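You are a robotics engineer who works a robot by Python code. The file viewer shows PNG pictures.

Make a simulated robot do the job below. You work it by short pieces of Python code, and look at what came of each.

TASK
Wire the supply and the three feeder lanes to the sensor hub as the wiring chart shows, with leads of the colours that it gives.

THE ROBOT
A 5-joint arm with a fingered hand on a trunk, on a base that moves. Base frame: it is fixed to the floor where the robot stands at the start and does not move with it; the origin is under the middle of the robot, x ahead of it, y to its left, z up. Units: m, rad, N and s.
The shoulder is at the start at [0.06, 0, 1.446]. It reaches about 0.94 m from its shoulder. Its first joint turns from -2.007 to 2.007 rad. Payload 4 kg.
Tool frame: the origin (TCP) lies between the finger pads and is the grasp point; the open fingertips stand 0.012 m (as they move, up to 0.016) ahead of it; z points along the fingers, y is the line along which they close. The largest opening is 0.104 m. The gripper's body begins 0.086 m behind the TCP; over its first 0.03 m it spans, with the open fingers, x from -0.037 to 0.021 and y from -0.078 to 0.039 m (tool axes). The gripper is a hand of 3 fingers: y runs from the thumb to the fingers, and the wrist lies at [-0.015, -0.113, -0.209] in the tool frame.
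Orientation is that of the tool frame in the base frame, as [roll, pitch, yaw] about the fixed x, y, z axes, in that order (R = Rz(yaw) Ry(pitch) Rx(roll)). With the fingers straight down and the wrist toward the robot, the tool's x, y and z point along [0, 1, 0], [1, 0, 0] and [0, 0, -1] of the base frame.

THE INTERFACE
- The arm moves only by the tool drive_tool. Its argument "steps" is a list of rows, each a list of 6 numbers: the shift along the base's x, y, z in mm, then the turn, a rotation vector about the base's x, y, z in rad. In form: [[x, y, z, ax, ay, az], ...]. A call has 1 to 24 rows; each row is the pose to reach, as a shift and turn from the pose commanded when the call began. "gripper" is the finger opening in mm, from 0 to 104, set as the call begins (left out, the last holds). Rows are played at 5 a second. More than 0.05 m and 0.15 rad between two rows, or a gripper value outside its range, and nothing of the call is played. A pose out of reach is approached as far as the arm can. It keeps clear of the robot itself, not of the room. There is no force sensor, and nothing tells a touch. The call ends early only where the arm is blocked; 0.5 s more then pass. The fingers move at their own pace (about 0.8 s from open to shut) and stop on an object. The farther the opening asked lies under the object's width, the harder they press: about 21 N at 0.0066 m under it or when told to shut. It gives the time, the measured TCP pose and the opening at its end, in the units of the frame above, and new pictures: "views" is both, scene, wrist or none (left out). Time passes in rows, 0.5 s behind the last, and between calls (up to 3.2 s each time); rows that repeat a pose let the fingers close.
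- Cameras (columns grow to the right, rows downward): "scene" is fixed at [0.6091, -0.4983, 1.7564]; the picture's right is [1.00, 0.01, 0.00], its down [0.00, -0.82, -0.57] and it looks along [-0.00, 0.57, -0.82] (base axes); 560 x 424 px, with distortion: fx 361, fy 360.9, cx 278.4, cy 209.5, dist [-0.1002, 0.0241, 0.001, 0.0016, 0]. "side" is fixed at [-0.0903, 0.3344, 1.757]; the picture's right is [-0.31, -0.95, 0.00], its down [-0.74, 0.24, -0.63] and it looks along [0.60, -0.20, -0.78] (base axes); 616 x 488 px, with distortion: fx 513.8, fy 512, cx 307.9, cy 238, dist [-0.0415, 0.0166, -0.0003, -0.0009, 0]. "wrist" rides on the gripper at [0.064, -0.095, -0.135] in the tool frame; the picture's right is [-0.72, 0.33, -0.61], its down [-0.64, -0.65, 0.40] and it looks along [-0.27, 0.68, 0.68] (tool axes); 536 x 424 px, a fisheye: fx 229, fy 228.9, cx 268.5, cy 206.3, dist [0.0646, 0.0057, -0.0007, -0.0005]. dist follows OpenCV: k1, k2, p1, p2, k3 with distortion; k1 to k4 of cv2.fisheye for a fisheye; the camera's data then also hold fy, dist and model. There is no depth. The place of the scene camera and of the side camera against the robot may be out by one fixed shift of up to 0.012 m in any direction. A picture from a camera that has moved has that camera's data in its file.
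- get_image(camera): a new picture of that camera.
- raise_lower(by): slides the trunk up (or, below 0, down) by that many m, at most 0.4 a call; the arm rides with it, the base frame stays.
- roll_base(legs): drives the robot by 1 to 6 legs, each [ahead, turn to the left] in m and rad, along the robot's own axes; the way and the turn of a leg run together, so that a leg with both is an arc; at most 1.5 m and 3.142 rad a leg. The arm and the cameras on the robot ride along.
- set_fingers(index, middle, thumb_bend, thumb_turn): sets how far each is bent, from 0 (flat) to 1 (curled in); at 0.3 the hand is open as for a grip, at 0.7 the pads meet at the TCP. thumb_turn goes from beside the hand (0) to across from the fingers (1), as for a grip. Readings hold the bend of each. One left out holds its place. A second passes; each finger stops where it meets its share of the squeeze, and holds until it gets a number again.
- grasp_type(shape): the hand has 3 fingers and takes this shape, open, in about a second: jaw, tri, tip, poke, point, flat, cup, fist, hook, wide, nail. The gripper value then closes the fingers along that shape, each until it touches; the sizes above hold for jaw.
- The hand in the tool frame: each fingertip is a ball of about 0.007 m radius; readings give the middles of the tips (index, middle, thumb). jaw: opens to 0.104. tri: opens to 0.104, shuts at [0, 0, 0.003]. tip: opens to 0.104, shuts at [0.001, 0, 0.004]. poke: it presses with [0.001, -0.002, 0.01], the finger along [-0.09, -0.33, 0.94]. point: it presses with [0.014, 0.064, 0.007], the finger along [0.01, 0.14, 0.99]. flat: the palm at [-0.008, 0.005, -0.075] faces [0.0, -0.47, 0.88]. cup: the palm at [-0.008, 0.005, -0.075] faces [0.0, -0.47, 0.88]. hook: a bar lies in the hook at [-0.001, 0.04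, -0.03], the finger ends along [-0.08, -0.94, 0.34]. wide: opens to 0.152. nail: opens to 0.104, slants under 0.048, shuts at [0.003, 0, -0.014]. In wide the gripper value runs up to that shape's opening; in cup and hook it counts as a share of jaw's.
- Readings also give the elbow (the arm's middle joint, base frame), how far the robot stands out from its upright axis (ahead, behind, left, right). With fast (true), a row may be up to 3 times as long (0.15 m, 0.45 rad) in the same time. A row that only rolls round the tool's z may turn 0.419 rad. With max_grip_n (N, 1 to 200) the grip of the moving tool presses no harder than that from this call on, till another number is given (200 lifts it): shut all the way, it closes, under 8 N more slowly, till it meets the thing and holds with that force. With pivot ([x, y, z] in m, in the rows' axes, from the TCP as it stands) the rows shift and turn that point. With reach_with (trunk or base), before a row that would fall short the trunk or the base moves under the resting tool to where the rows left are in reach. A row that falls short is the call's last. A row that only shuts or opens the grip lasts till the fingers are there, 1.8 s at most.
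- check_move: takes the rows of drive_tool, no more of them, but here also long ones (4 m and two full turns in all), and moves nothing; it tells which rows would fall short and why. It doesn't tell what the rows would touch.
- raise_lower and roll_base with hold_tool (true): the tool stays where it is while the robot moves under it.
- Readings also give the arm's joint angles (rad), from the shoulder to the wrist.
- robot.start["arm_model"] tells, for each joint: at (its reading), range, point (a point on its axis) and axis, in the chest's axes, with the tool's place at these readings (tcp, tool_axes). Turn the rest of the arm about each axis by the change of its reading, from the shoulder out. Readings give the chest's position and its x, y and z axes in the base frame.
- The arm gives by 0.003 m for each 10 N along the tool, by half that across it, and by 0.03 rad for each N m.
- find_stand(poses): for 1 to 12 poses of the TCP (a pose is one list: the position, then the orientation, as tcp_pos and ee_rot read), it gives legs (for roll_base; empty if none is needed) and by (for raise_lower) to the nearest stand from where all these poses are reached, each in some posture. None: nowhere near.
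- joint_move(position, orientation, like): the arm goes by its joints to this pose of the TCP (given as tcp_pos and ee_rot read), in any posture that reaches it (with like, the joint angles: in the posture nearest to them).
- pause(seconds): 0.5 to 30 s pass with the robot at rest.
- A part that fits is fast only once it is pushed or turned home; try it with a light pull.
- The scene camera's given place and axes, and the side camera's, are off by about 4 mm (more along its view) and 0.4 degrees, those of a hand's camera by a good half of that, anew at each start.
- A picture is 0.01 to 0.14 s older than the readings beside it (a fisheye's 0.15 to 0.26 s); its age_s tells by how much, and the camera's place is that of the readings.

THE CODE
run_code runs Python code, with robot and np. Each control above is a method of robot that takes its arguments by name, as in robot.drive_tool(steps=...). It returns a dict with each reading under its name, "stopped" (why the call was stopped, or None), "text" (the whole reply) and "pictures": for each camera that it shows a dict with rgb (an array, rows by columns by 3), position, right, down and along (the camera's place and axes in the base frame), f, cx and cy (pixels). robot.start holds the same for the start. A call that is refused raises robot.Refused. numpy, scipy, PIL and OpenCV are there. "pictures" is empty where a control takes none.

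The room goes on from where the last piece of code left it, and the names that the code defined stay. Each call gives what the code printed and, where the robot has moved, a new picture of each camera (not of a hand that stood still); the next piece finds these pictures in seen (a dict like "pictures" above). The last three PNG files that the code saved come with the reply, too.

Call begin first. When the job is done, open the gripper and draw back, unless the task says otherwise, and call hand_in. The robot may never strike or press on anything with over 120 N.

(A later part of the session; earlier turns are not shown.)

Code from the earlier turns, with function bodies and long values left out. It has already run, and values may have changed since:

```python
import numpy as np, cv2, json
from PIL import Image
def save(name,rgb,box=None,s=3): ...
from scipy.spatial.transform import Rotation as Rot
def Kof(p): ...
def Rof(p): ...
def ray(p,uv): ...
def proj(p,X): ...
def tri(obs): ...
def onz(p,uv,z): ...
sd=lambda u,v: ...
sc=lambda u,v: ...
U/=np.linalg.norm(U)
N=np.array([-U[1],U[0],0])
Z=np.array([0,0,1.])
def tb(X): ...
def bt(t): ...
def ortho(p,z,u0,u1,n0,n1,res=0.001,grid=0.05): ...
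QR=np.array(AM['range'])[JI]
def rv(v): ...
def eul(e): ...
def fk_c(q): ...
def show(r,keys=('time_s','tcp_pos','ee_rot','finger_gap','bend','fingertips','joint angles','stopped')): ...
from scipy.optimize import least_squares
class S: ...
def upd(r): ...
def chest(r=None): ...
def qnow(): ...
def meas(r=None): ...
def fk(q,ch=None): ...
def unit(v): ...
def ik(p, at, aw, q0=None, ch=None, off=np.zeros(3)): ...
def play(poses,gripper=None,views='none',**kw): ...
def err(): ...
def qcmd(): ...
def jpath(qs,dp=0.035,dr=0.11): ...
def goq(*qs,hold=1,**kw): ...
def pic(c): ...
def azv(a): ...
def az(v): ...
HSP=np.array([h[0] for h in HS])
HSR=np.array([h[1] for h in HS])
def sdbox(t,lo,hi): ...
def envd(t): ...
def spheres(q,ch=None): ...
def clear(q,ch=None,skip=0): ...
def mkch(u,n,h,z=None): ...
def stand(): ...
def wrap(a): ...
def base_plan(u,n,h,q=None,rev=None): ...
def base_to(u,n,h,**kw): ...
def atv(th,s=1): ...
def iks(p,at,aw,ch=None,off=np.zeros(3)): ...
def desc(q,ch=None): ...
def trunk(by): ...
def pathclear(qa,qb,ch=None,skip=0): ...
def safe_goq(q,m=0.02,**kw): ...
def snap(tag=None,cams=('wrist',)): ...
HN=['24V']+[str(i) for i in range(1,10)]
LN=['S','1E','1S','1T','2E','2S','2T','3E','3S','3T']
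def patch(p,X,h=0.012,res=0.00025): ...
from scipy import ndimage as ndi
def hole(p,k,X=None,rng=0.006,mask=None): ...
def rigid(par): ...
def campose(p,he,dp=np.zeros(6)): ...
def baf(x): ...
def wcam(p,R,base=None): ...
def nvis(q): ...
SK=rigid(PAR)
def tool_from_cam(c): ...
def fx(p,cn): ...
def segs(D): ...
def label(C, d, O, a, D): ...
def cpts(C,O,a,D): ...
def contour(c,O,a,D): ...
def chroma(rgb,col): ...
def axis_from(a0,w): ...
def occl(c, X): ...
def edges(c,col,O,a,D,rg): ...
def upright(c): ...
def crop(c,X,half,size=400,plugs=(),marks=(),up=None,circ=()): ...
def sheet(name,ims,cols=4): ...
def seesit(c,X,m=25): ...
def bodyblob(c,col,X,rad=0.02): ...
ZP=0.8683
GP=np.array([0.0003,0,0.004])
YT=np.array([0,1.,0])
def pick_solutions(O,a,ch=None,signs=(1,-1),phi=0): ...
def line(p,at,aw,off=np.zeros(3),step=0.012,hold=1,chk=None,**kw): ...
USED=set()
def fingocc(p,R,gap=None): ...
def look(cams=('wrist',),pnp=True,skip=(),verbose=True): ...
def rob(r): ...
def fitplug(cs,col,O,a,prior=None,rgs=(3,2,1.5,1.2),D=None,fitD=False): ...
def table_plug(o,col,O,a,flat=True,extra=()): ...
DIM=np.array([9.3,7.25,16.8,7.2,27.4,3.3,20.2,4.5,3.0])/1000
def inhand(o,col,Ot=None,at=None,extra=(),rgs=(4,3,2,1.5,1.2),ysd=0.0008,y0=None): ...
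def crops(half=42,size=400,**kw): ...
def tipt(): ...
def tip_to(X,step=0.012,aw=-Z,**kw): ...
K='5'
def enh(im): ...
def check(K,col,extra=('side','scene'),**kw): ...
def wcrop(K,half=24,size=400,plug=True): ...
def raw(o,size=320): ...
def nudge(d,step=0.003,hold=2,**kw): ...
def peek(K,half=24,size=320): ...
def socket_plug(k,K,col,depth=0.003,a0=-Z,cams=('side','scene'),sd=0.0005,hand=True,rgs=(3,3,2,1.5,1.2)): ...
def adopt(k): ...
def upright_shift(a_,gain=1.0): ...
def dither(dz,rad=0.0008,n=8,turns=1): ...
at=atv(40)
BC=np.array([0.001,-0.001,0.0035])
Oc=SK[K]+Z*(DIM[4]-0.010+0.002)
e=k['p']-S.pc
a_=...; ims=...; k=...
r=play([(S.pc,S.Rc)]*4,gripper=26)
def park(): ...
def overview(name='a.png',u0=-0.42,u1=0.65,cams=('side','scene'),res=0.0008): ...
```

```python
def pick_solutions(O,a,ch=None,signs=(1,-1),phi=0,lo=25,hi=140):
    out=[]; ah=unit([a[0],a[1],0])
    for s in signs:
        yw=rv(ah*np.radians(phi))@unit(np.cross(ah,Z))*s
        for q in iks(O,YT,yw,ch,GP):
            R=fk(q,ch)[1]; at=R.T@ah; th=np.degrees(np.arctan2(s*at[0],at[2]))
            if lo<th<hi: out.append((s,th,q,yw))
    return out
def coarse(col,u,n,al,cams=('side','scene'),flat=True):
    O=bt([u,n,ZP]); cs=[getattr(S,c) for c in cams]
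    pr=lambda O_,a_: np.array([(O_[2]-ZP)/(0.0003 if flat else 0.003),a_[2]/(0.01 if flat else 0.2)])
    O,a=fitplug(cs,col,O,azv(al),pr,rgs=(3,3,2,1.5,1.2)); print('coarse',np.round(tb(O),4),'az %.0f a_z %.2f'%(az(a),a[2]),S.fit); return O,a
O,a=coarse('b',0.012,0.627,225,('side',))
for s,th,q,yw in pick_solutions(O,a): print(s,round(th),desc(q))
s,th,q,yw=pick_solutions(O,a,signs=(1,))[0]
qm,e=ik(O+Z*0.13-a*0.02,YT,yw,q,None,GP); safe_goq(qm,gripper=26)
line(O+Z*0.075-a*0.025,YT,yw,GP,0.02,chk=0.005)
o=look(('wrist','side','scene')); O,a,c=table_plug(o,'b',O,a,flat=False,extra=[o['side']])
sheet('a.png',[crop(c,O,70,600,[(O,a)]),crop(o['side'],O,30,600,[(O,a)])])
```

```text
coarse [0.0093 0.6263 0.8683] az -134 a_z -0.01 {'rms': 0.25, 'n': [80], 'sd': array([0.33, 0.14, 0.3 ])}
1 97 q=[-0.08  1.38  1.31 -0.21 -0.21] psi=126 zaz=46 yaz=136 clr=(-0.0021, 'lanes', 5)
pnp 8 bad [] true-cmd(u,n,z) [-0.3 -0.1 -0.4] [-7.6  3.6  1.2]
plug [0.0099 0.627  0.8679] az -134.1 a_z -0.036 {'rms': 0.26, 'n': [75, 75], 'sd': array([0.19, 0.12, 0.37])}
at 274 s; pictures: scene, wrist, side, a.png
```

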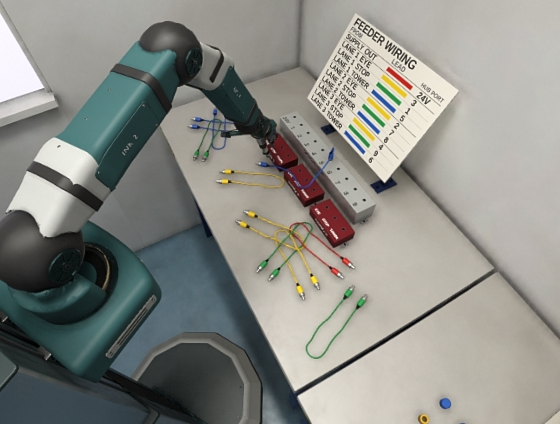

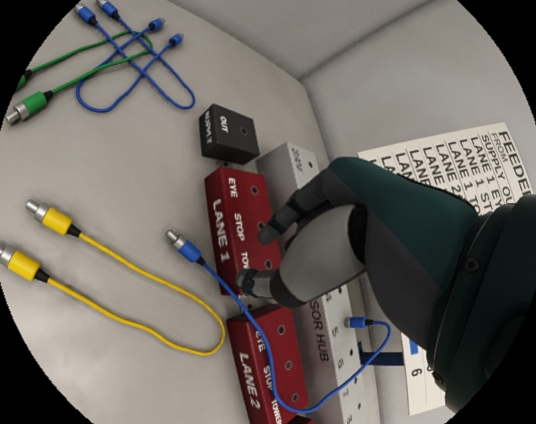

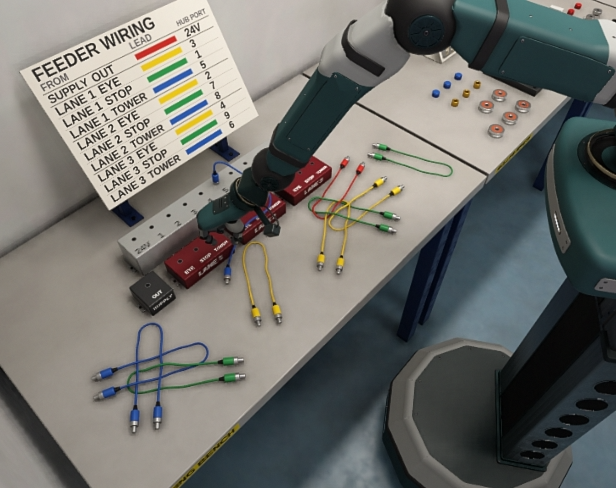

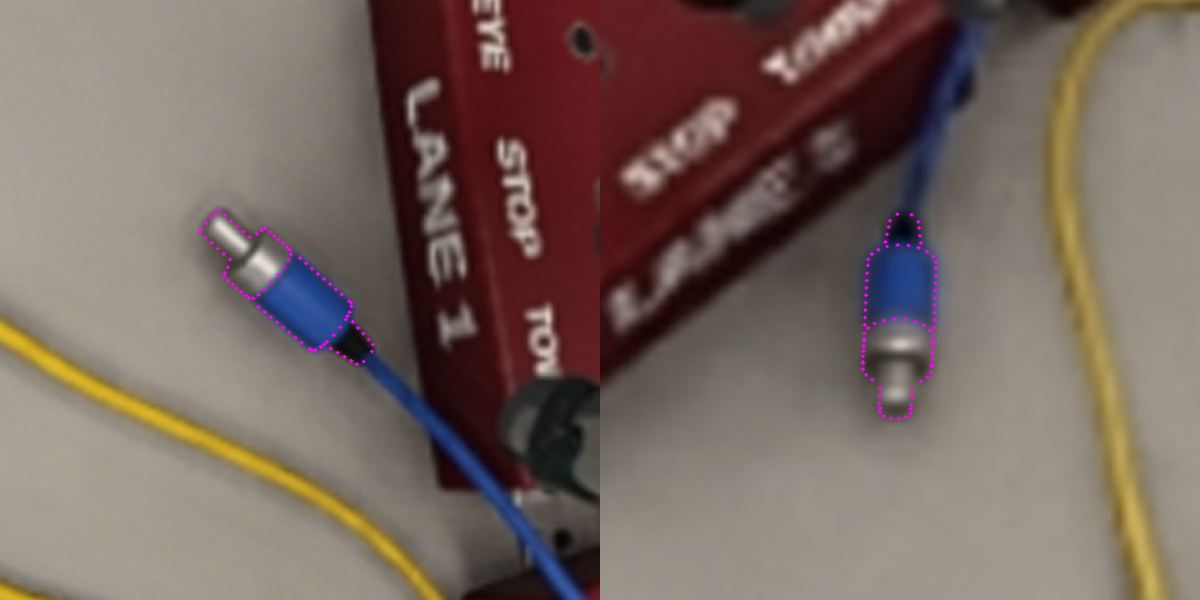

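```python
def yw_for(O,th,s=1,q0=None,ch=None):
    # horizontal closing line that gives lean th at place O
    q=qcmd() if q0 is None else q0; yw=fk(q,ch)[1][:,1]; y=az(yw); ch=ch or chest()
    def f(v):
        p,R,_=fk(v,ch); aw=R@atv(th,s); return np.r_[p+R@GP-O,0.2*R[2,1],0.2*aw[2]]
    sl=least_squares(f,np.clip(q,QR[:,0]+1e-3,QR[:,1]-1e-3),bounds=(QR[:,0],QR[:,1])); assert np.linalg.norm(sl.fun)<3e-4,sl.fun
    R=fk(sl.x,ch)[1]; return R[:,1],R@atv(th,s),sl.x
def theta_now(s=1):
    d=S.Rc.T@-Z; return np.degrees(np.arctan2(d[2],-s*d[0]))
def descend(G,yw,top=0.02):
    if (S.pc+S.Rc@GP)[2]>G[2]+top+0.002 or np.linalg.norm((S.pc+S.Rc@GP-G)[:2])>0.004: line(G+Z*top,YT,yw,GP,0.012,hold=1)
    line(G,YT,yw,GP,0.005,hold=1)
def shut(n=5,rows=6): 
    r=play([(S.pc,S.Rc)]*rows,gripper=0,max_grip_n=n); print('shut gap',r['finger_gap']); return r['finger_gap']
def opn(g=26,rows=4): return play([(S.pc,S.Rc)]*rows,gripper=g)
yw=unit(np.cross(unit([a[0],a[1],0]),Z)); e=o['p']-S.pc
G=O+a*0.002-e-yw*0.002; G[2]=ZP+0.0012-e[2]
line(G+Z*0.045,YT,yw,GP,0.015,hold=0,gripper=23); descend(G,yw); k1=look()
shut(4)
O2=bt([-0.02,0.603,G[2]]); yw2,a2,q2=yw_for(O2,46); print(az(a2),desc(q2))
mid=bt([0.0,0.605,G[2]]); line(mid,YT,yw,GP,0.006,hold=0)
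line(O2,YT,yw2,GP,0.008,hold=1); k2=look(); print(S.r['finger_gap'],theta_now())
opn(26); o=look(); O,a,c=table_plug(o,'b',S.pc+S.Rc@GP,a2)
sheet('a.png',[crop(k1['w'],k1['p'],50,450),crop(k2['w'],k2['p'],50,450),crop(c,o['p'],50,450,[(O,a)])],3)
```

```text
pnp 4 bad [] true-cmd(u,n,z) [-0.1  0.3  0.6] [-0.7 -0.6  2.5]
shut gap 0.0084
174.0836356830483 q=[-0.09  1.47  1.47 -0.76  1.01] psi=127 zaz=174 yaz=84 clr=(0.0102, 'table', 5)
pnp 11 bad [] true-cmd(u,n,z) [-0.8  0.5  1.3] [-2.1  0.6  0.3]
0.0095 46.06702800374942
pnp 11 bad [] true-cmd(u,n,z) [-1.2  0.9  0.7] [-2.6  0.3  0. ]
plug [-0.0201  0.6056  0.8683] az -175.3 a_z -0.000 {'rms': 0.2, 'n': [16], 'sd': array([0.17, 0.25, 0.1 ])}
at 288 s; pictures: scene, wrist, side, a.png
```

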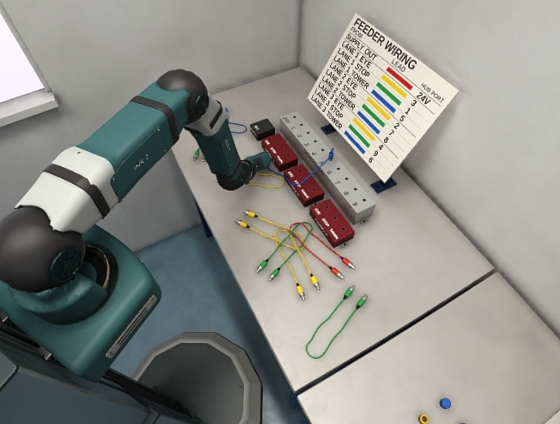

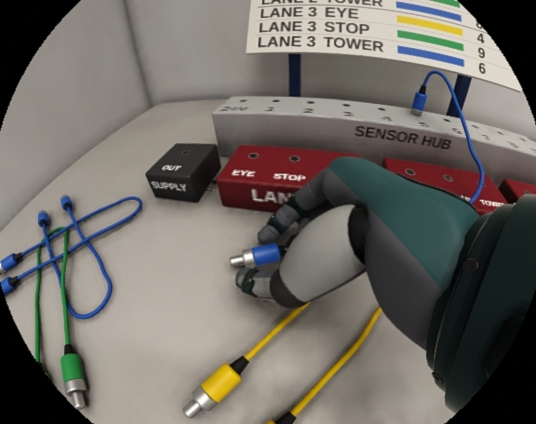

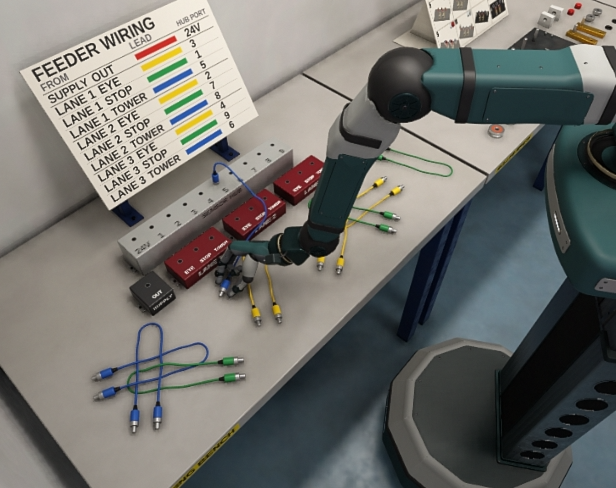

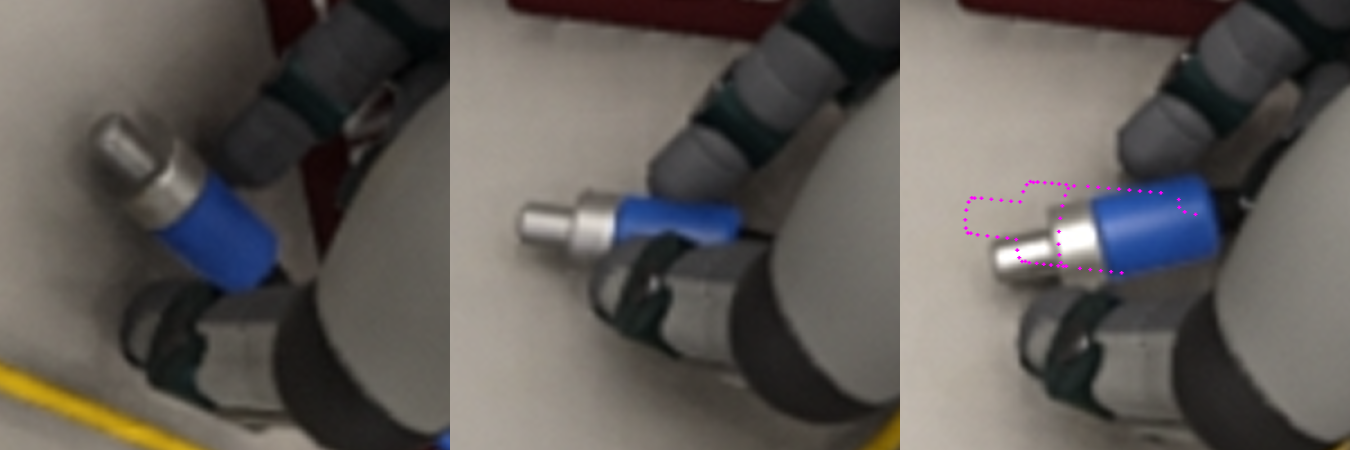

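```python
def score_cands(c,col,Os,As):
    ch=ndi.gaussian_filter(chroma(c['rgb'],col),0.6); lum=ndi.gaussian_filter(c['rgb'].astype(np.float32).mean(2),0.6)
    rel=np.clip(ch/(lum+25)/{'b':0.55,'g':0.45,'y':0.7,'r':0.9}[col],-0.2,1); dark=np.clip((60-lum)/35,0,1)*(1-np.clip(rel,0,1))
    v=c['position']-Os; v/=np.linalg.norm(v,axis=1)[:,None]; e2=np.cross(As,v); e2/=np.linalg.norm(e2,axis=1)[:,None]; e1=np.cross(e2,As)
    L=[(s,t,0.7,0,1.0) for s in(-7,-2.5,2.5,7) for t in(-5,0,5)]+[(s,t,0,0,-0.6) for s in(-7,0,7) for t in(-10,10)]+[(s,t,0.7,0,-0.8) for s in(12.5,15) for t in(-4,0,4)]+[(22,0,0,0,-1),(26,0,0,0,-1),(-17,0,0,1,1.5),(-19,0,0,1,1.5),(-14,6.5,0,0,-0.5),(-14,-6.5,0,0,-0.5),(-25,0,0,0,0.7)]
    sc=np.zeros(len(Os))
    for s,t,f,k,w in L:
        X=Os+As*s/1000+e2*t/1000+e1*f*np.sqrt(max(7.2**2-t*t,0))/1000; uv=proj(c,X).reshape(-1,2)
        val=ndi.map_coordinates(dark if k else rel,[uv[:,1],uv[:,0]],order=1,mode='nearest'); ok=occl(c,X)
        sc+=w*np.where(ok,val-(0.35 if w>0 else 0.2),0)
    return sc
def init_flat(cs,col,O,a,dp=0.014,da=45):
    g=np.arange(-dp,dp+1e-6,0.0014); an=az(a)+np.arange(-da,da+1,5); A,B,C=np.meshgrid(g,g,an)
    O=np.array([O[0],O[1],ZP]); Os=O+A.ravel()[:,None]*U+B.ravel()[:,None]*N; r_=np.radians(C.ravel()); As=np.cos(r_)[:,None]*U+np.sin(r_)[:,None]*N
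    sc=sum(score_cands(c,col,Os,As) for c in cs); i=sc.argmax(); return Os[i],As[i],sc[i]
def table_plug(o,col,O,a,flat=True,extra=(),dp=0.014,da=45):
    c=dict(o['w']); c['occ']=fingocc(o['p'],o['R'],o['r']['finger_gap'])
    O,a,s_=init_flat([c],col,O,a,dp,da)
    pr=(lambda O_,a_: np.array([(O_[2]-ZP)/0.0001,a_[2]/0.003])) if flat else None
    O,a=fitplug([c]+list(extra),col,O,a,pr,rgs=(3,2,1.5,1.2))
    print('plug',np.round(tb(O),4),'az %.1f'%(az(a)%360),'a_z %.3f'%a[2],'score %.1f'%s_,S.fit); return O,a,c
def coarse(col,u,n,al,cams=('side','scene'),flat=True,dp=0.012,da=30):
    cs=[getattr(S,c) for c in cams]; O,a,s_=init_flat(cs,col,bt([u,n,ZP]),azv(al),dp,da)
    pr=lambda O_,a_: np.array([(O_[2]-ZP)/(0.0003 if flat else 0.003),a_[2]/(0.01 if flat else 0.2)])
    O,a=fitplug(cs,col,O,a,pr,rgs=(2,1.5,1.2)); print('coarse',np.round(tb(O),4),'az %.0f a_z %.2f score %.1f'%(az(a)%360,a[2],s_),S.fit); return O,a
O,a,c=table_plug(o,'b',S.pc+S.Rc@GP,a2); ims=[crop(c,o['p'],50,400,[(O,a)])]
def grab(o,O,a,s=1,n=5,side=0.0,ds=0.0,pre=True):
    ah=unit([a[0],a[1],0]); yw=unit(np.cross(ah,Z))*s; e=o['p']-S.pc
    G=O+ah*ds-e+yw*side; G[2]=ZP+0.0008-e[2]
    descend(G,yw,0.016)
    if pre: line(G-Z*0.0025,YT,yw,GP,0.005,hold=1)
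    shut(n); S.G=G; return G,yw
def turn_lift(O2,th=46,s=1,lift=0.03,step=0.008):
    G=S.G.copy(); G[:2]=O2[:2]; yw=S.Rc[:,1].copy(); P0=S.pc+S.Rc@GP; P0[2]=G[2]
    yw2,a2,q2=yw_for(G,th,s)
    if abs(theta_now(s)-th)>6 or np.linalg.norm(G-P0)>0.003:
        line(P0,YT,unit([yw[0],yw[1],0]),GP,step,hold=0); line(G,YT,yw2,GP,step,hold=1); line(G-Z*0.0025,YT,yw2,GP,0.005,hold=2); yw=yw2
    else: yw=unit([yw[0],yw[1],0])
    th=theta_now(s)
    line(G+Z*0.008,YT,yw,GP,0.005,hold=0); line(G+Z*lift,YT,yw,GP,0.008,hold=1)
    S.at=atv(th,s); S.Ot=np.array([-0.0005*s,-0.002,0.005]); print('lifted gap',S.r['finger_gap'],'theta %.0f'%th)
line(S.pc+S.Rc@GP+Z*0.018,YT,yw2,GP,0.008)
grab(o,O,a,ds=-0.001); k1=look(pnp=False); ims.append(crop(k1['w'],k1['p'],50,400))
turn_lift(bt([-0.015,0.603,0]))
k=look(('wrist','side','scene')); inhand(k,'b',extra=('side',),rgs=(6,5,4,3,2,1.5)); ims+=crops()
sheet('a.png',ims)
```

```text
plug [-0.0153  0.6073  0.8683] az 206.4 a_z 0.000 score 11.2 {'rms': 0.25, 'n': [47], 'sd': array([0.09, 0.12, 0.1 ])}
shut gap 0.0
lifted gap 0.0 theta 46
pnp 10 bad [] true-cmd(u,n,z) [-0.1  0.3 -0.5] [-1.8 -2.4  2.8]
inhand O [-6.8 -1.   7.6] th 29.7 ay -0.7 tip [ 6.8 -1.4 31.3] gap 0.0 {'rms': 0.13, 'n': [2, 11], 'sd': array([0.58, 0.92, 2.07])}
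at 304 s; pictures: scene, wrist, side, a.png
```

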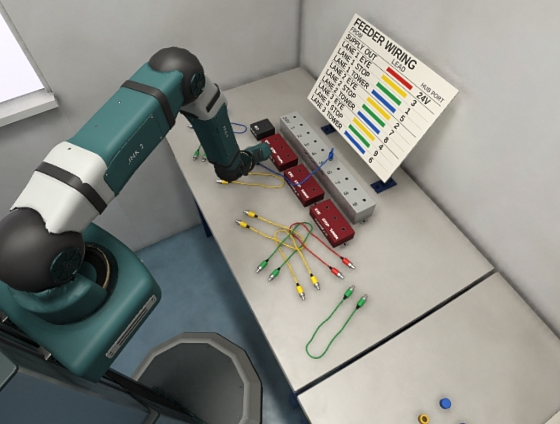

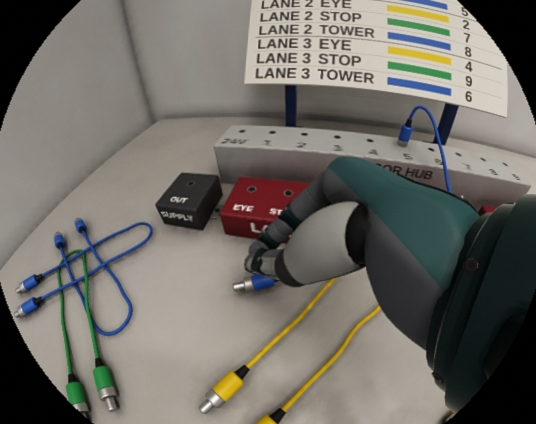

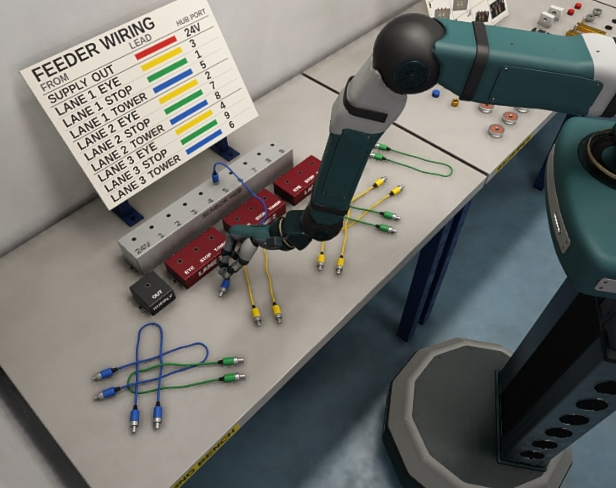

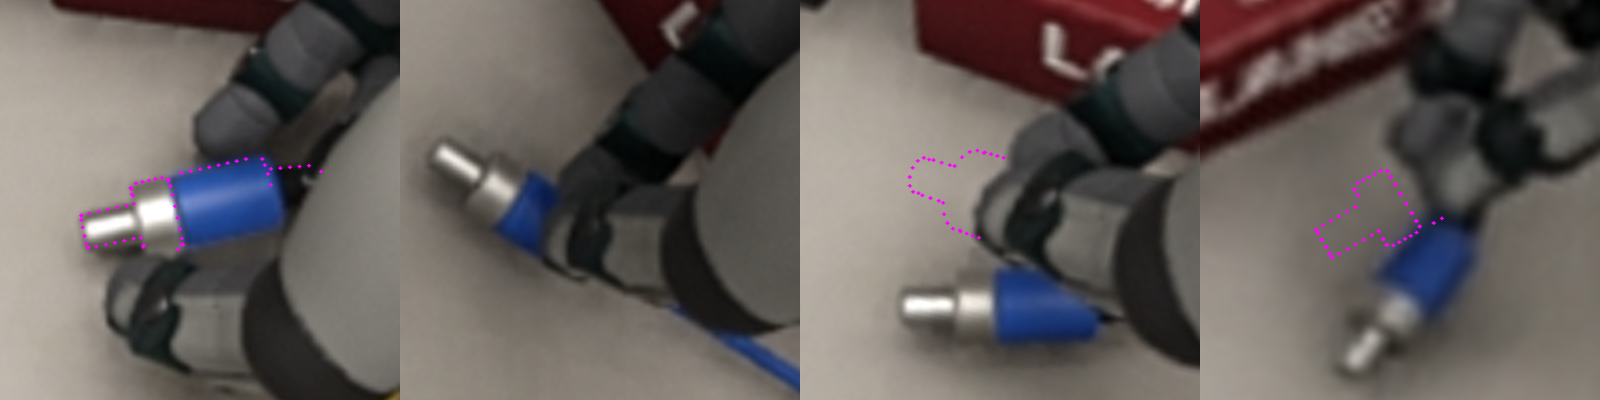

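```python
def hover(O,a,s=1,gap=26,up=0.022,back=0.025):
    ah=unit([a[0],a[1],0]); yw=unit(np.cross(ah,Z))*s
    X=np.array([O[0],O[1],ZP])+Z*up-(ah*back if s>0 else ah*-back)-yw*0.008
    line(X,YT,yw,GP,0.012,gripper=gap); return look()
def grab(col,o,O,a,s=1,n=5,side=0.0,ds=0.0,pre=True,flat=True):
    ims=[]
    for it in range(3):
        ah=unit([a[0],a[1],0]); yw=unit(np.cross(ah,Z))*s; e=o['p']-S.pc
        if it: e[2]=ez
        ez=e[2]; G=O+ah*ds-e+yw*side; G[2]=ZP+0.0008-e[2]
        if it==0: descend(G+Z*0.001,yw,0.016)
        else: line(G+Z*0.001,YT,yw,GP,0.004)
        o=look(verbose=False); O,a,c=table_plug(o,col,O,a,flat=flat,dp=0.012,da=30); ims.append(crop(c,o['p'],45,330,[(O,a)]))
        d=O+ah*ds+yw*side-(o['p']+o['R']@GP); print('   off along %.1f side %.1f yaw %.0f'%(d@ah*1000,d@yw*1000,wrap(az(a)-az(ah))))
        if abs(d@ah)<0.002 and abs(d@yw)<0.003 and abs(wrap(az(a)-az(ah)))<14: break
    line(G-Z*(0.0025 if pre else 0),YT,yw,GP,0.005,hold=1)
    g=shut(n); S.G=G; k=look(pnp=False); ims.append(crop(k['w'],k['p'],45,330)); S.ims=ims
    return 0.007<g<0.0135
opn(26); O0=bt([-0.018,0.6,ZP])
o=hover(O0,azv(198)); O,a,c=table_plug(o,'b',O0,azv(200),dp=0.02)
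ok=grab('b',o,O,a); ims=S.ims
if ok:
    turn_lift(bt([-0.015,0.603,0]))
    k=look(('wrist','side','scene')); inhand(k,'b',extra=('side',),rgs=(6,5,4,3,2,1.5)); ims+=crops(size=330)
sheet('a.png',ims,5)
```

```text
pnp 4 bad [] true-cmd(u,n,z) [ 0.2 -0.2 -0.2] [-4.6  2.2 -0.2]
plug [-0.0147  0.6071  0.8683] az 208.3 a_z -0.000 score 14.1 {'rms': 0.34, 'n': [75], 'sd': array([0.1 , 0.09, 0.1 ])}
plug [-0.0149  0.607   0.8683] az 210.1 a_z -0.000 score 10.5 {'rms': 0.25, 'n': [37], 'sd': array([0.13, 0.12, 0.1 ])}
   off along 0.4 side -0.5 yaw 2
shut gap 0.0073
lifted gap 0.0082 theta 46
pnp 11 bad [] true-cmd(u,n,z) [-1.5  0.4  1.1] [-3.  -1.9  4. ]
inhand O [-0.1 -0.7  3.2] th 58.5 ay -1.8 tip [23.3 -1.6 17.5] gap 0.0082 {'rms': 0.3, 'n': [48, 57], 'sd': array([0.15, 0.22, 0.3 ])}
at 322 s; pictures: scene, wrist, side, a.png
```

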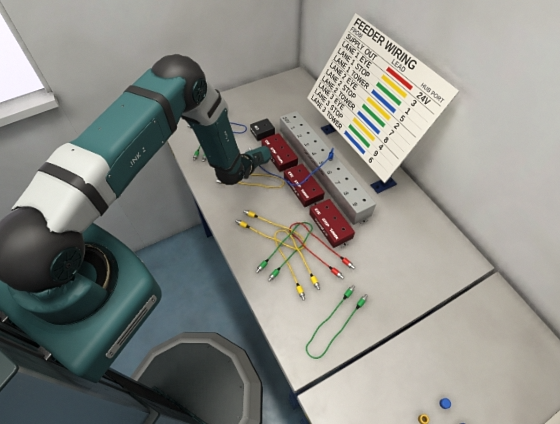

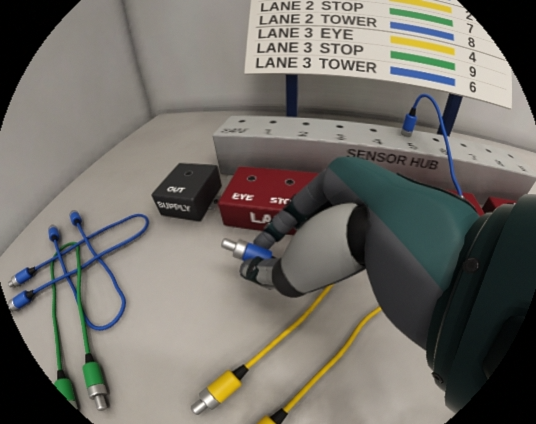

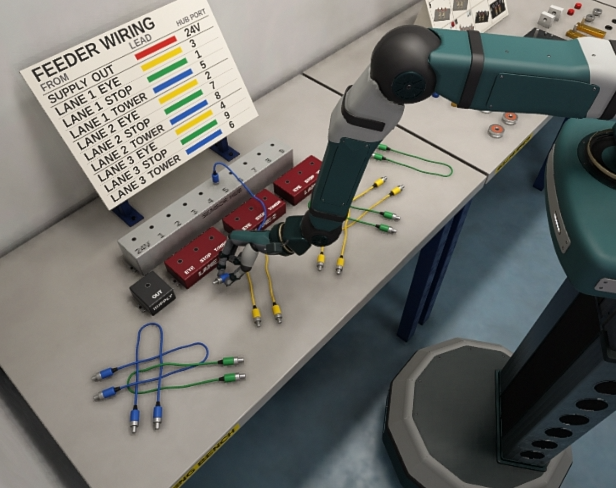

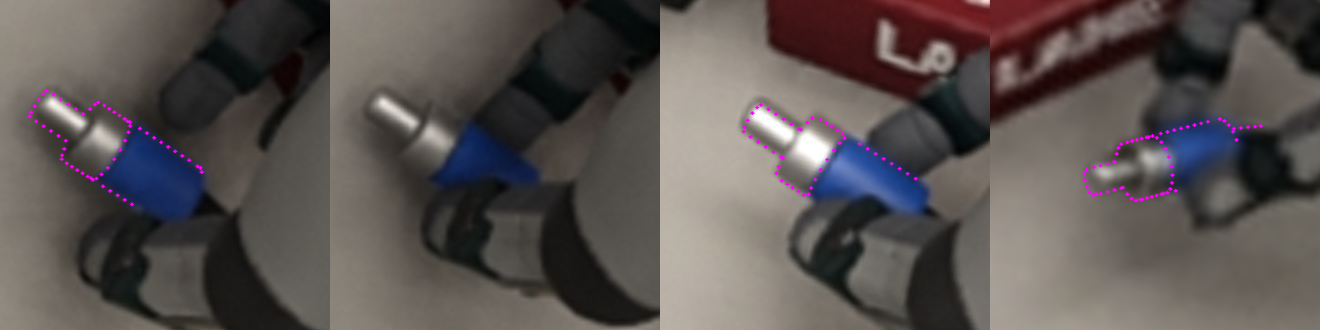

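```python
def inhand(o,col,Ot=None,at=None,extra=(),rgs=(4,3,2,1.5,1.2),ysd=0.0008,keep=None):
    p,R=o['p'],o['R']; c=dict(o['w']); ft=np.array(o['r']['fingertips']); mid=(ft[0]+ft[2])/2
    occ=[(cc+R@np.array([0,mid[1],0]),r) for cc,r in fingocc(p,R,ft[0][1]-ft[2][1]-0.0145)]; c['occ']=occ
    ex=[]
    for cn in extra:
        d=dict(o[cn]); d['occ']=occ+[(p+R@h,r) for h,r in zip(HSP[4:],HSR[4:])]; d['wt']=0.8; ex.append(d)
    Ot=S.Ot if Ot is None else Ot; at=S.at if at is None else at
    def pr(O_,a_):
        t=R.T@(O_-p); b=R.T@a_; res=[(t[1]-mid[1])/ysd*2,b[1]/0.1*2]
        if keep: res+=list((t-Ot)/keep[0]*2)+list((b-at)/keep[1]*2)
        return np.array(res)
    O_,a_=fitplug([c]+ex,col,p+R@Ot,R@at,pr,rgs=rgs)
    S.Ot=R.T@(O_-p); S.at=R.T@a_; S.views=[c]+ex; S.plug=(O_,a_)
    w=S.Ot-mid; th=np.arctan2(S.at[0],S.at[2])
    print('inhand O',np.round(S.Ot*1000,1),'th %.1f ay %.1f'%(np.degrees(th),np.degrees(np.arcsin(S.at[1]))),'tip',np.round((S.Ot+S.at*DIM[4])*1000,1),'fwd %.1f'%(1000*(w[2]*abs(np.sin(th))-w[0]*np.cos(th)*np.sign(th))),'gap',o['r']['finger_gap'],S.fit)
    return O_,a_
def held(): 
    g=S.r['finger_gap']; assert 0.0055<g<0.0135,('lost',g)
def pin_down(X,step=0.015):
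    # X: tip place
    q0=qcmd(); sols=iks(X,S.at,-Z,None,tipt()); sols=[q for q in sols if q[3]<0.5]; assert sols
    qb=min(sols,key=lambda q:np.abs(q-q0).sum()); c=pathclear(q0,qb,None,2); print(desc(qb),c); assert c[0]>0.01
    ps=jpath([q0,qb],step,0.08); play(ps+[ps[-1]]); held()
K='1T'; col='b'
yw=S.Rc[:,1].copy(); line(bt([0.0,0.62,0.955]),YT,unit([yw[0],yw[1],0]),GP,0.012,hold=0); held()
k=look(('wrist','side','scene')); inhand(k,col,extra=('side',)); ims=[enh(i) for i in crops(size=330)]
pin_down(SK[K]+Z*0.04-N*0.03)
k=check(K,col,keep=(0.001,0.05),rgs=(5,4,3,2,1.5)); ims+=[enh(i) for i in crops(size=330,circ=[(SK[K],0.0045)])]
tip_to(SK[K]+Z*0.005-S.e,0.008,chk=0.004,hold=2); held()
k=check(K,col,keep=(0.0007,0.035)); ims+=[enh(i) for i in crops(size=330,circ=[(SK[K],0.0045)])]
sheet('a.png',ims,4)
```

```text
pnp 5 bad [] true-cmd(u,n,z) [-0.3 -0.1  0.3] [-2.3  0.2  1.8]
inhand O [ 0.4 -0.6  3.9] th 60.2 ay -1.2 tip [24.1 -1.2 17.5] fwd 0.2 gap 0.0072 {'rms': 0.26, 'n': [42, 53], 'sd': array([0.19, 0.26, 0.38])}
q=[-0.06  1.28  1.63 -0.94 -1.22] psi=125 zaz=85 yaz=174 clr=(0.0672, 'lanes', 3) (0.056, 'lanes', 3)
pnp 2 bad [] true-cmd(u,n,z) [-0.3  0.2  1.1] [-2.1  1.8 -1. ]
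inhand O [ 0.2 -0.7  3.6] th 63.9 ay 0.9 tip [24.8 -0.3 15.6] fwd 0.7 gap 0.0072 {'rms': 0.29, 'n': [46, 17, 25], 'sd': array([0.19, 0.24, 0.11])}
  tip-socket [ -1.4 -31.8  41.4] axis [-0.041 -0.064 -0.997]
pnp 1 bad [] true-cmd(u,n,z) [-0.5  0.6  0.7] [-0.3  2.6 -2. ]
inhand O [ 0.2 -0.9  3.2] th 64.8 ay 1.7 tip [25.  -0.1 14.9] fwd 0.4 gap 0.0072 {'rms': 0.22, 'n': [39, 26, 26], 'sd': array([0.16, 0.19, 0.1 ])}
  tip-socket [-0.5 -0.4  4.8] axis [-0.016 -0.017 -1.   ]
at 333 s; pictures: scene, wrist, side, a.png
```

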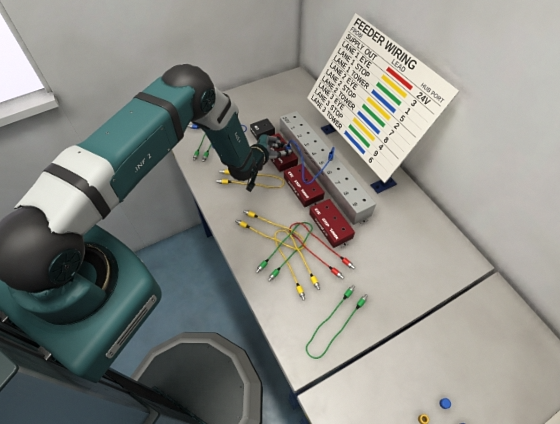

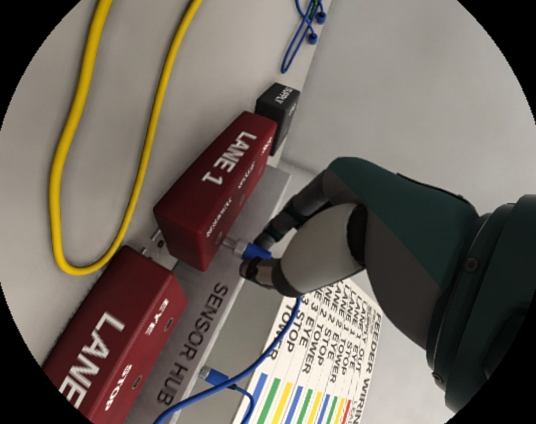

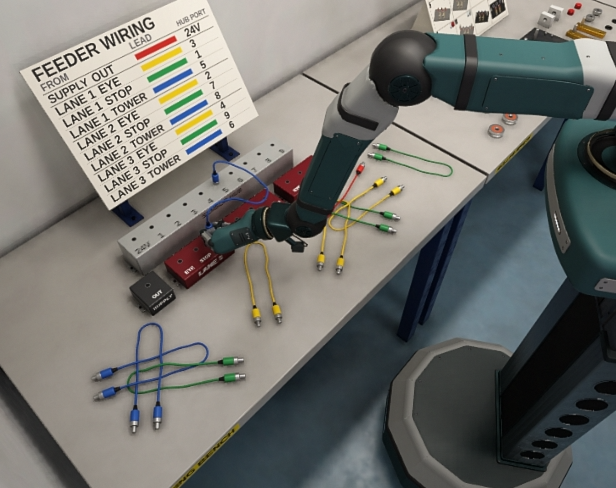

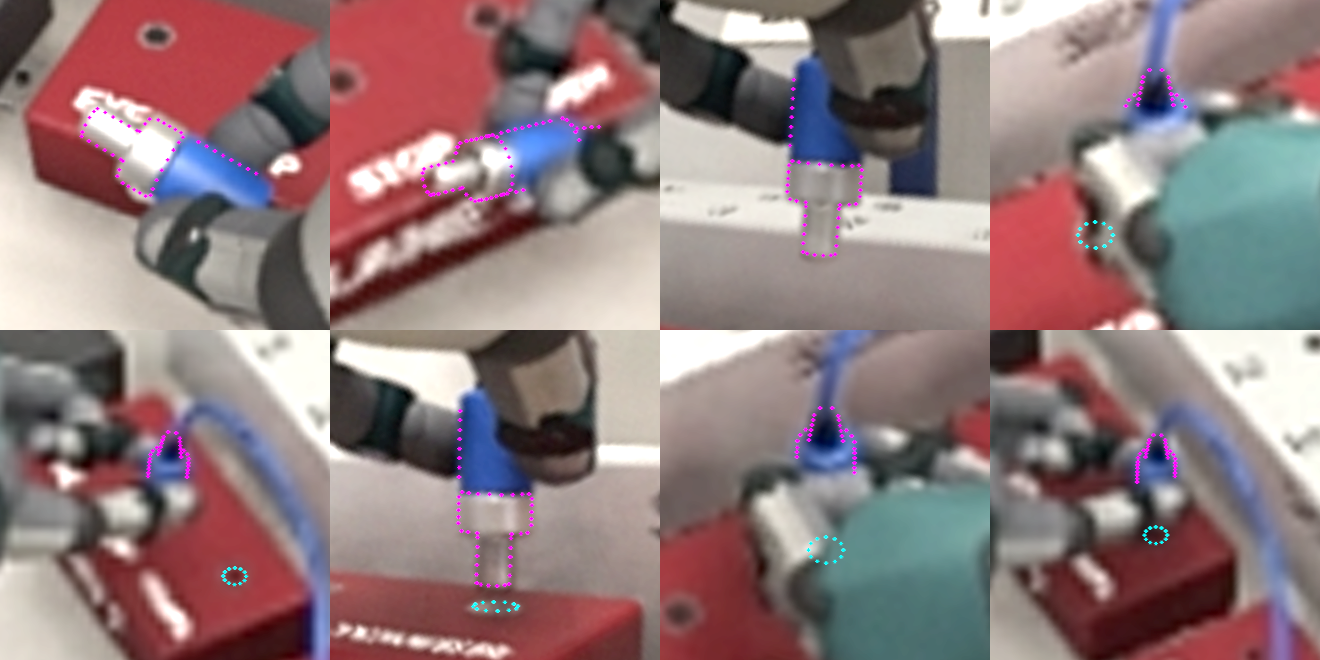

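```python
def grip_state(k):
    O_,a_=S.plug; ft=np.array(k['r']['fingertips']); mid=(ft[0]+ft[2])/2; w=k['R'].T@(O_-k['p'])-mid; b=k['R'].T@a_
    th=np.arctan2(b[0],b[2]); return w@b, (w[2]*abs(np.sin(th))-w[0]*np.cos(th)*np.sign(th))
def sock(K,col,dep,a0,**kw):
    k=look(('wrist','side','scene'),skip=(K,),verbose=False); O_,a_=socket_plug(k,K,col,dep,a0,**kw); S.k=k; S.e=k['p']-S.pc
    al,fw=grip_state(k); print('   true-cmd',np.round(tb(S.e)*1000,1),'pnp',k['nob'],'grip along %.1f fwd %.1f gap %.1f'%(al*1000,fw*1000,k['r']['finger_gap']*1000))
    S.ims.append(enh(crop(k['w'],SK[K]+Z*0.016,30,300,[S.plug],up=Z))); return a_,al,fw
def feed(K,col,n=6,first=0.003):
    S.ims=[]; e0=S.e.copy()
    tip_to(SK[K]+Z*0.0008-S.e,0.003,hold=1)
    dither(first+0.0008,0.0005); a_,al0,fw=sock(K,col,first-0.001,-Z); al=al0
    for i in range(n):
        if S.dep>0.0094: return True
        if al<al0-0.003 or abs(fw)>0.004 or S.r['finger_gap']<0.005 or (i==1 and S.dep<0.002): return False
        d=upright_shift(a_,0.6); d*=min(1,0.0012/(np.linalg.norm(d)+1e-9))
        S.pc0=S.pc.copy(); nudge(d,hold=0); dither(0.002,0.0006); a_,al,fw=sock(K,col,S.dep+0.001,a_,rgs=(4,3,2,1.5,1.2))
    return S.dep>0.0094
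r=play([(S.pc,S.Rc)]*2,gripper=0,max_grip_n=10); held()
k=check(K,col,keep=(0.0005,0.025))
ok=feed(K,col); print(ok); sheet('a.png',S.ims,4)
```

```text
pnp 1 bad [] true-cmd(u,n,z) [-0.6  0.6  0.7] [-0.3  2.6 -2. ]
inhand O [ 0.7 -0.9  3.5] th 64.6 ay 0.6 tip [25.4 -0.6 15.2] fwd 0.3 gap 0.0062 {'rms': 0.24, 'n': [39, 19, 27], 'sd': array([0.15, 0.17, 0.09])}
  tip-socket [-0.1 -0.3  4.3] axis [ 0.001 -0.015 -1.   ]
in socket 1T depth 2.8 tail lean(u,n) deg [ 1.6 -1. ] O in tool [ 0.5 -0.9  3.4] {'rms': 0.26, 'n': [36, 24, 24], 'sd': array([0.14, 0.16, 0.13])}
   true-cmd [0.4 0.2 0.7] pnp 0 grip along -0.7 fwd 0.5 gap 7.0
in socket 1T depth 4.2 tail lean(u,n) deg [0.1 0.3] O in tool [ 0.1 -0.8  3.7] {'rms': 0.23, 'n': [36, 25, 26], 'sd': array([0.14, 0.15, 0.12])}
   true-cmd [0.1 0.  1.1] pnp 0 grip along -0.9 fwd 0.9 gap 6.3
in socket 1T depth 6.0 tail lean(u,n) deg [-0.1 -0.2] O in tool [ 0.1 -1.1  3.2] {'rms': 0.24, 'n': [33, 25, 26], 'sd': array([0.15, 0.15, 0.12])}
   true-cmd [-0.1  0.4  1.1] pnp 0 grip along -0.9 fwd -0.1 gap 6.3
in socket 1T depth 7.3 tail lean(u,n) deg [0.3 0.3] O in tool [-0.4 -0.6  4. ] {'rms': 0.21, 'n': [33, 25, 26], 'sd': array([0.15, 0.15, 0.11])}
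   true-cmd [ 0.3 -0.5  1.7] pnp 0 grip along -1.2 fwd 1.0 gap 6.2
in socket 1T depth 7.7 tail lean(u,n) deg [-1.2 -0.3] O in tool [-1.  -0.7  3.1] {'rms': 0.22, 'n': [33, 27, 26], 'sd': array([0.14, 0.14, 0.12])}
   true-cmd [-0.5 -0.1  2.4] pnp 0 grip along -1.4 fwd 0.7 gap 6.3
in socket 1T depth 9.2 tail lean(u,n) deg [-1.3  0.9] O in tool [-1.3 -0.3  2.7] {'rms': 0.22, 'n': [30, 28, 28], 'sd': array([0.14, 0.14, 0.13])}
   true-cmd [0.1 0.6 2.3] pnp 0 grip along -1.9 fwd 0.5 gap 7.7
in socket 1T depth 10.5 tail lean(u,n) deg [ 1.2 -1.2] O in tool [-2.3 -0.6  2. ] {'rms': 0.22, 'n': [21, 27, 28], 'sd': array([0.15, 0.14, 0.15])}
   true-cmd [0.1 0.2 1.8] pnp 0 grip along -3.9 fwd 0.6 gap 8.0
True
at 356 s; pictures: scene, wrist, side, a.png
```

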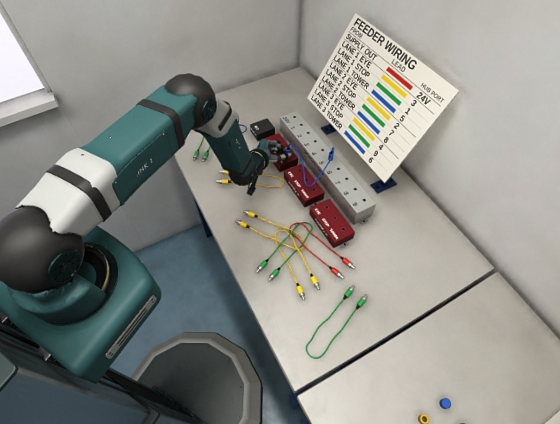

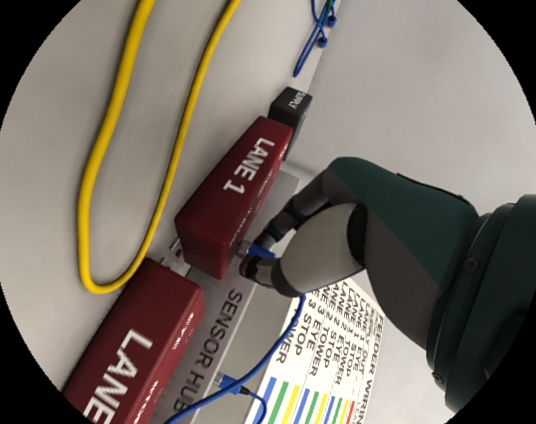

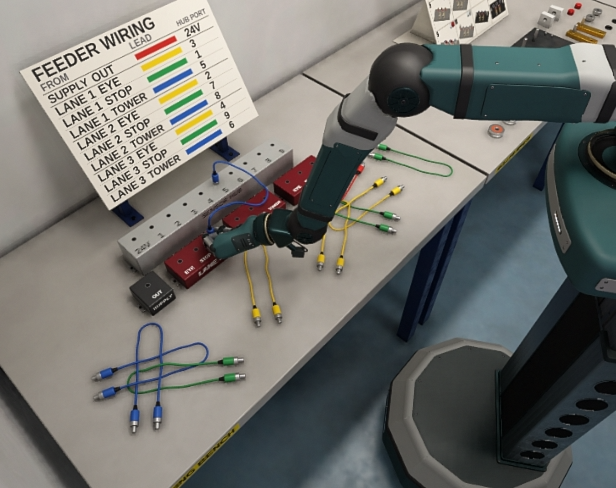

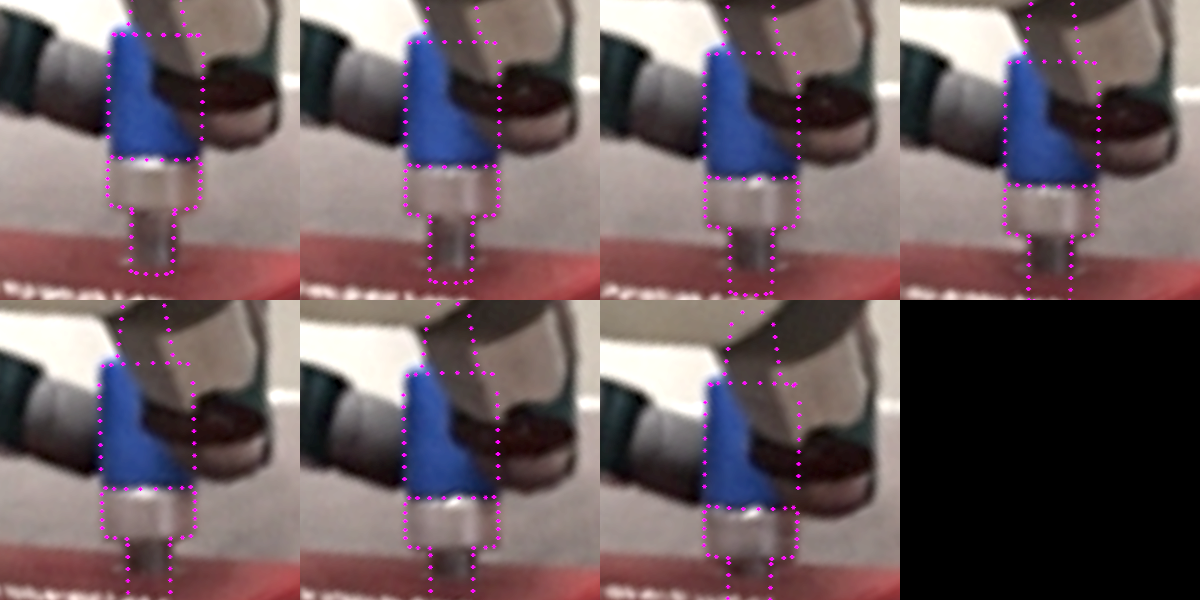

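```python
def look(cams=('wrist',),pnp=True,skip=(),verbose=True):
    o=snap(None,cams); pm,Rm=meas(); d=pm-S.pc
    w=0.5 if np.linalg.norm(d)<0.002 and not getattr(S,'loaded',False) else 0.95
    p=S.pc+w*d; R=rv(0.75*Rot.from_matrix(Rm@S.Rc.T).as_rotvec())@S.Rc
    c=wcam(p,R,o['wrist']); ob=[]
    if pnp:
        for k in HN+LN:
            if k in USED or k in skip: continue
            h=hole(c,k,rng=0.007)
            if h and h[1]>(0.94 if k!='S' else 0.88) and h[2]>0.2 and h[3]<0.42: ob.append((k,h[0]))
        if ob:
            def f(y):
                cc=wcam(p+y[:3],rv(y[3:])@R,c); return np.r_[np.concatenate([(proj(cc,SK[k])-uv)/0.12 for k,uv in ob]),y[:3]/0.0008,y[3:]/0.002]
            s=least_squares(f,np.zeros(6),x_scale=0.001,loss='soft_l1',f_scale=2)
            s=least_squares(f,s.x,x_scale=0.001,loss='cauchy',f_scale=2)
            rs=np.abs(f(s.x)[:-6]).reshape(-1,2).max(1)*0.12
            p=p+s.x[:3]; R=rv(s.x[3:])@R; c=wcam(p,R,c)
            if verbose: print('pnp',len(ob),'bad',[ob[i][0] for i in np.where(rs>0.35)[0]],'true-cmd',np.round(tb(p-S.pc)*1000,1))
    o['w']=c;o['p']=p;o['R']=R;o['nob']=len(ob);o['ob']=ob
    for cn in('side','scene'):
        if cn in o: o[cn]=fx(o[cn],cn)
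    return o
BS=np.array([0.001,-0.0005,0.0038])
def release(K,col,th=36):
    S.loaded=False; nudge(Z*max(0,min(0.004,S.e[2]-0.0005)),hold=0); opn(26)
    line(SK[K]+Z*(DIM[4]+DIM[0]-0.006+0.010),atv(th),-Z,BS,0.008,hold=2)
    return sock(K,col,min(S.dep,0.009),S.plug[1],rgs=(5,4,3,2,1.5,1.2))
def seat(K,col,th=36,n=7):
    O_,a_=S.plug; at=atv(th); e0=S.e.copy()
    line(O_-a_*(DIM[0]+0.0075)-e0,at,-Z,BS,0.005,hold=1); shut(10,5)
    line(SK[K]+Z*(DIM[4]+DIM[0]+0.0065-S.dep)-e0,at,-Z,BS,0.0015,hold=1); S.loaded=True
    for i in range(n):
        dither(0.0025,0.0008); a_,al,fw=sock(K,col,S.dep+0.001,a_,rgs=(4,3,2,1.5,1.2)); F=S.e[2]-e0[2]
        if (S.dep>0.0094 and F>0.003) or F>0.009 or abs(fw)>0.005: break
        ft=np.array(S.r['fingertips']); mid=S.k['p']+S.k['R']@((ft[0]+ft[2])/2)
        d1=SK[K]-mid; d1[2]=0; d2=a_*0.03; d2[2]=0; d=0.5*d1+0.4*d2; d*=min(1,0.0015/(np.linalg.norm(d)+1e-9)); nudge(d,step=0.001,hold=0)
    S.loaded=False; nudge(Z*(max(F,0)+0.002),hold=0); opn(26)
    return sock(K,col,S.dep,a_)
S.ims=[]; release(K,col)
if S.dep<0.0092: seat(K,col)
sheet('a.png',S.ims,4)
```

```text
in socket 1T depth 7.0 tail lean(u,n) deg [ 2.1 -3.6] O in tool [14.9 -2.1 19.6] {'rms': 0.2, 'n': [58, 40, 21], 'sd': array([0.22, 0.2 , 0.22])}
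   true-cmd [-0.2  1.3  0.6] pnp 5 grip along 21.7 fwd -4.0 gap 24.5
shut gap 0.0
in socket 1T depth 7.4 tail lean(u,n) deg [3.2 5.6] O in tool [ 6.1 -0.9 19.9] {'rms': 0.19, 'n': [35, 20, 53], 'sd': array([0.19, 0.18, 0.18])}
   true-cmd [-1.3 -1.7  2.8] pnp 5 grip along 16.5 fwd 7.1 gap 0.0
in socket 1T depth 7.6 tail lean(u,n) deg [2.  2.6] O in tool [10.2 -0.6 19.4] {'rms': 0.18, 'n': [55, 32, 27], 'sd': array([0.25, 0.23, 0.23])}
   true-cmd [-0.2  0.7  0.5] pnp 5 grip along 19.1 fwd 2.2 gap 23.6
at 371 s; pictures: scene, wrist, side, a.png
```

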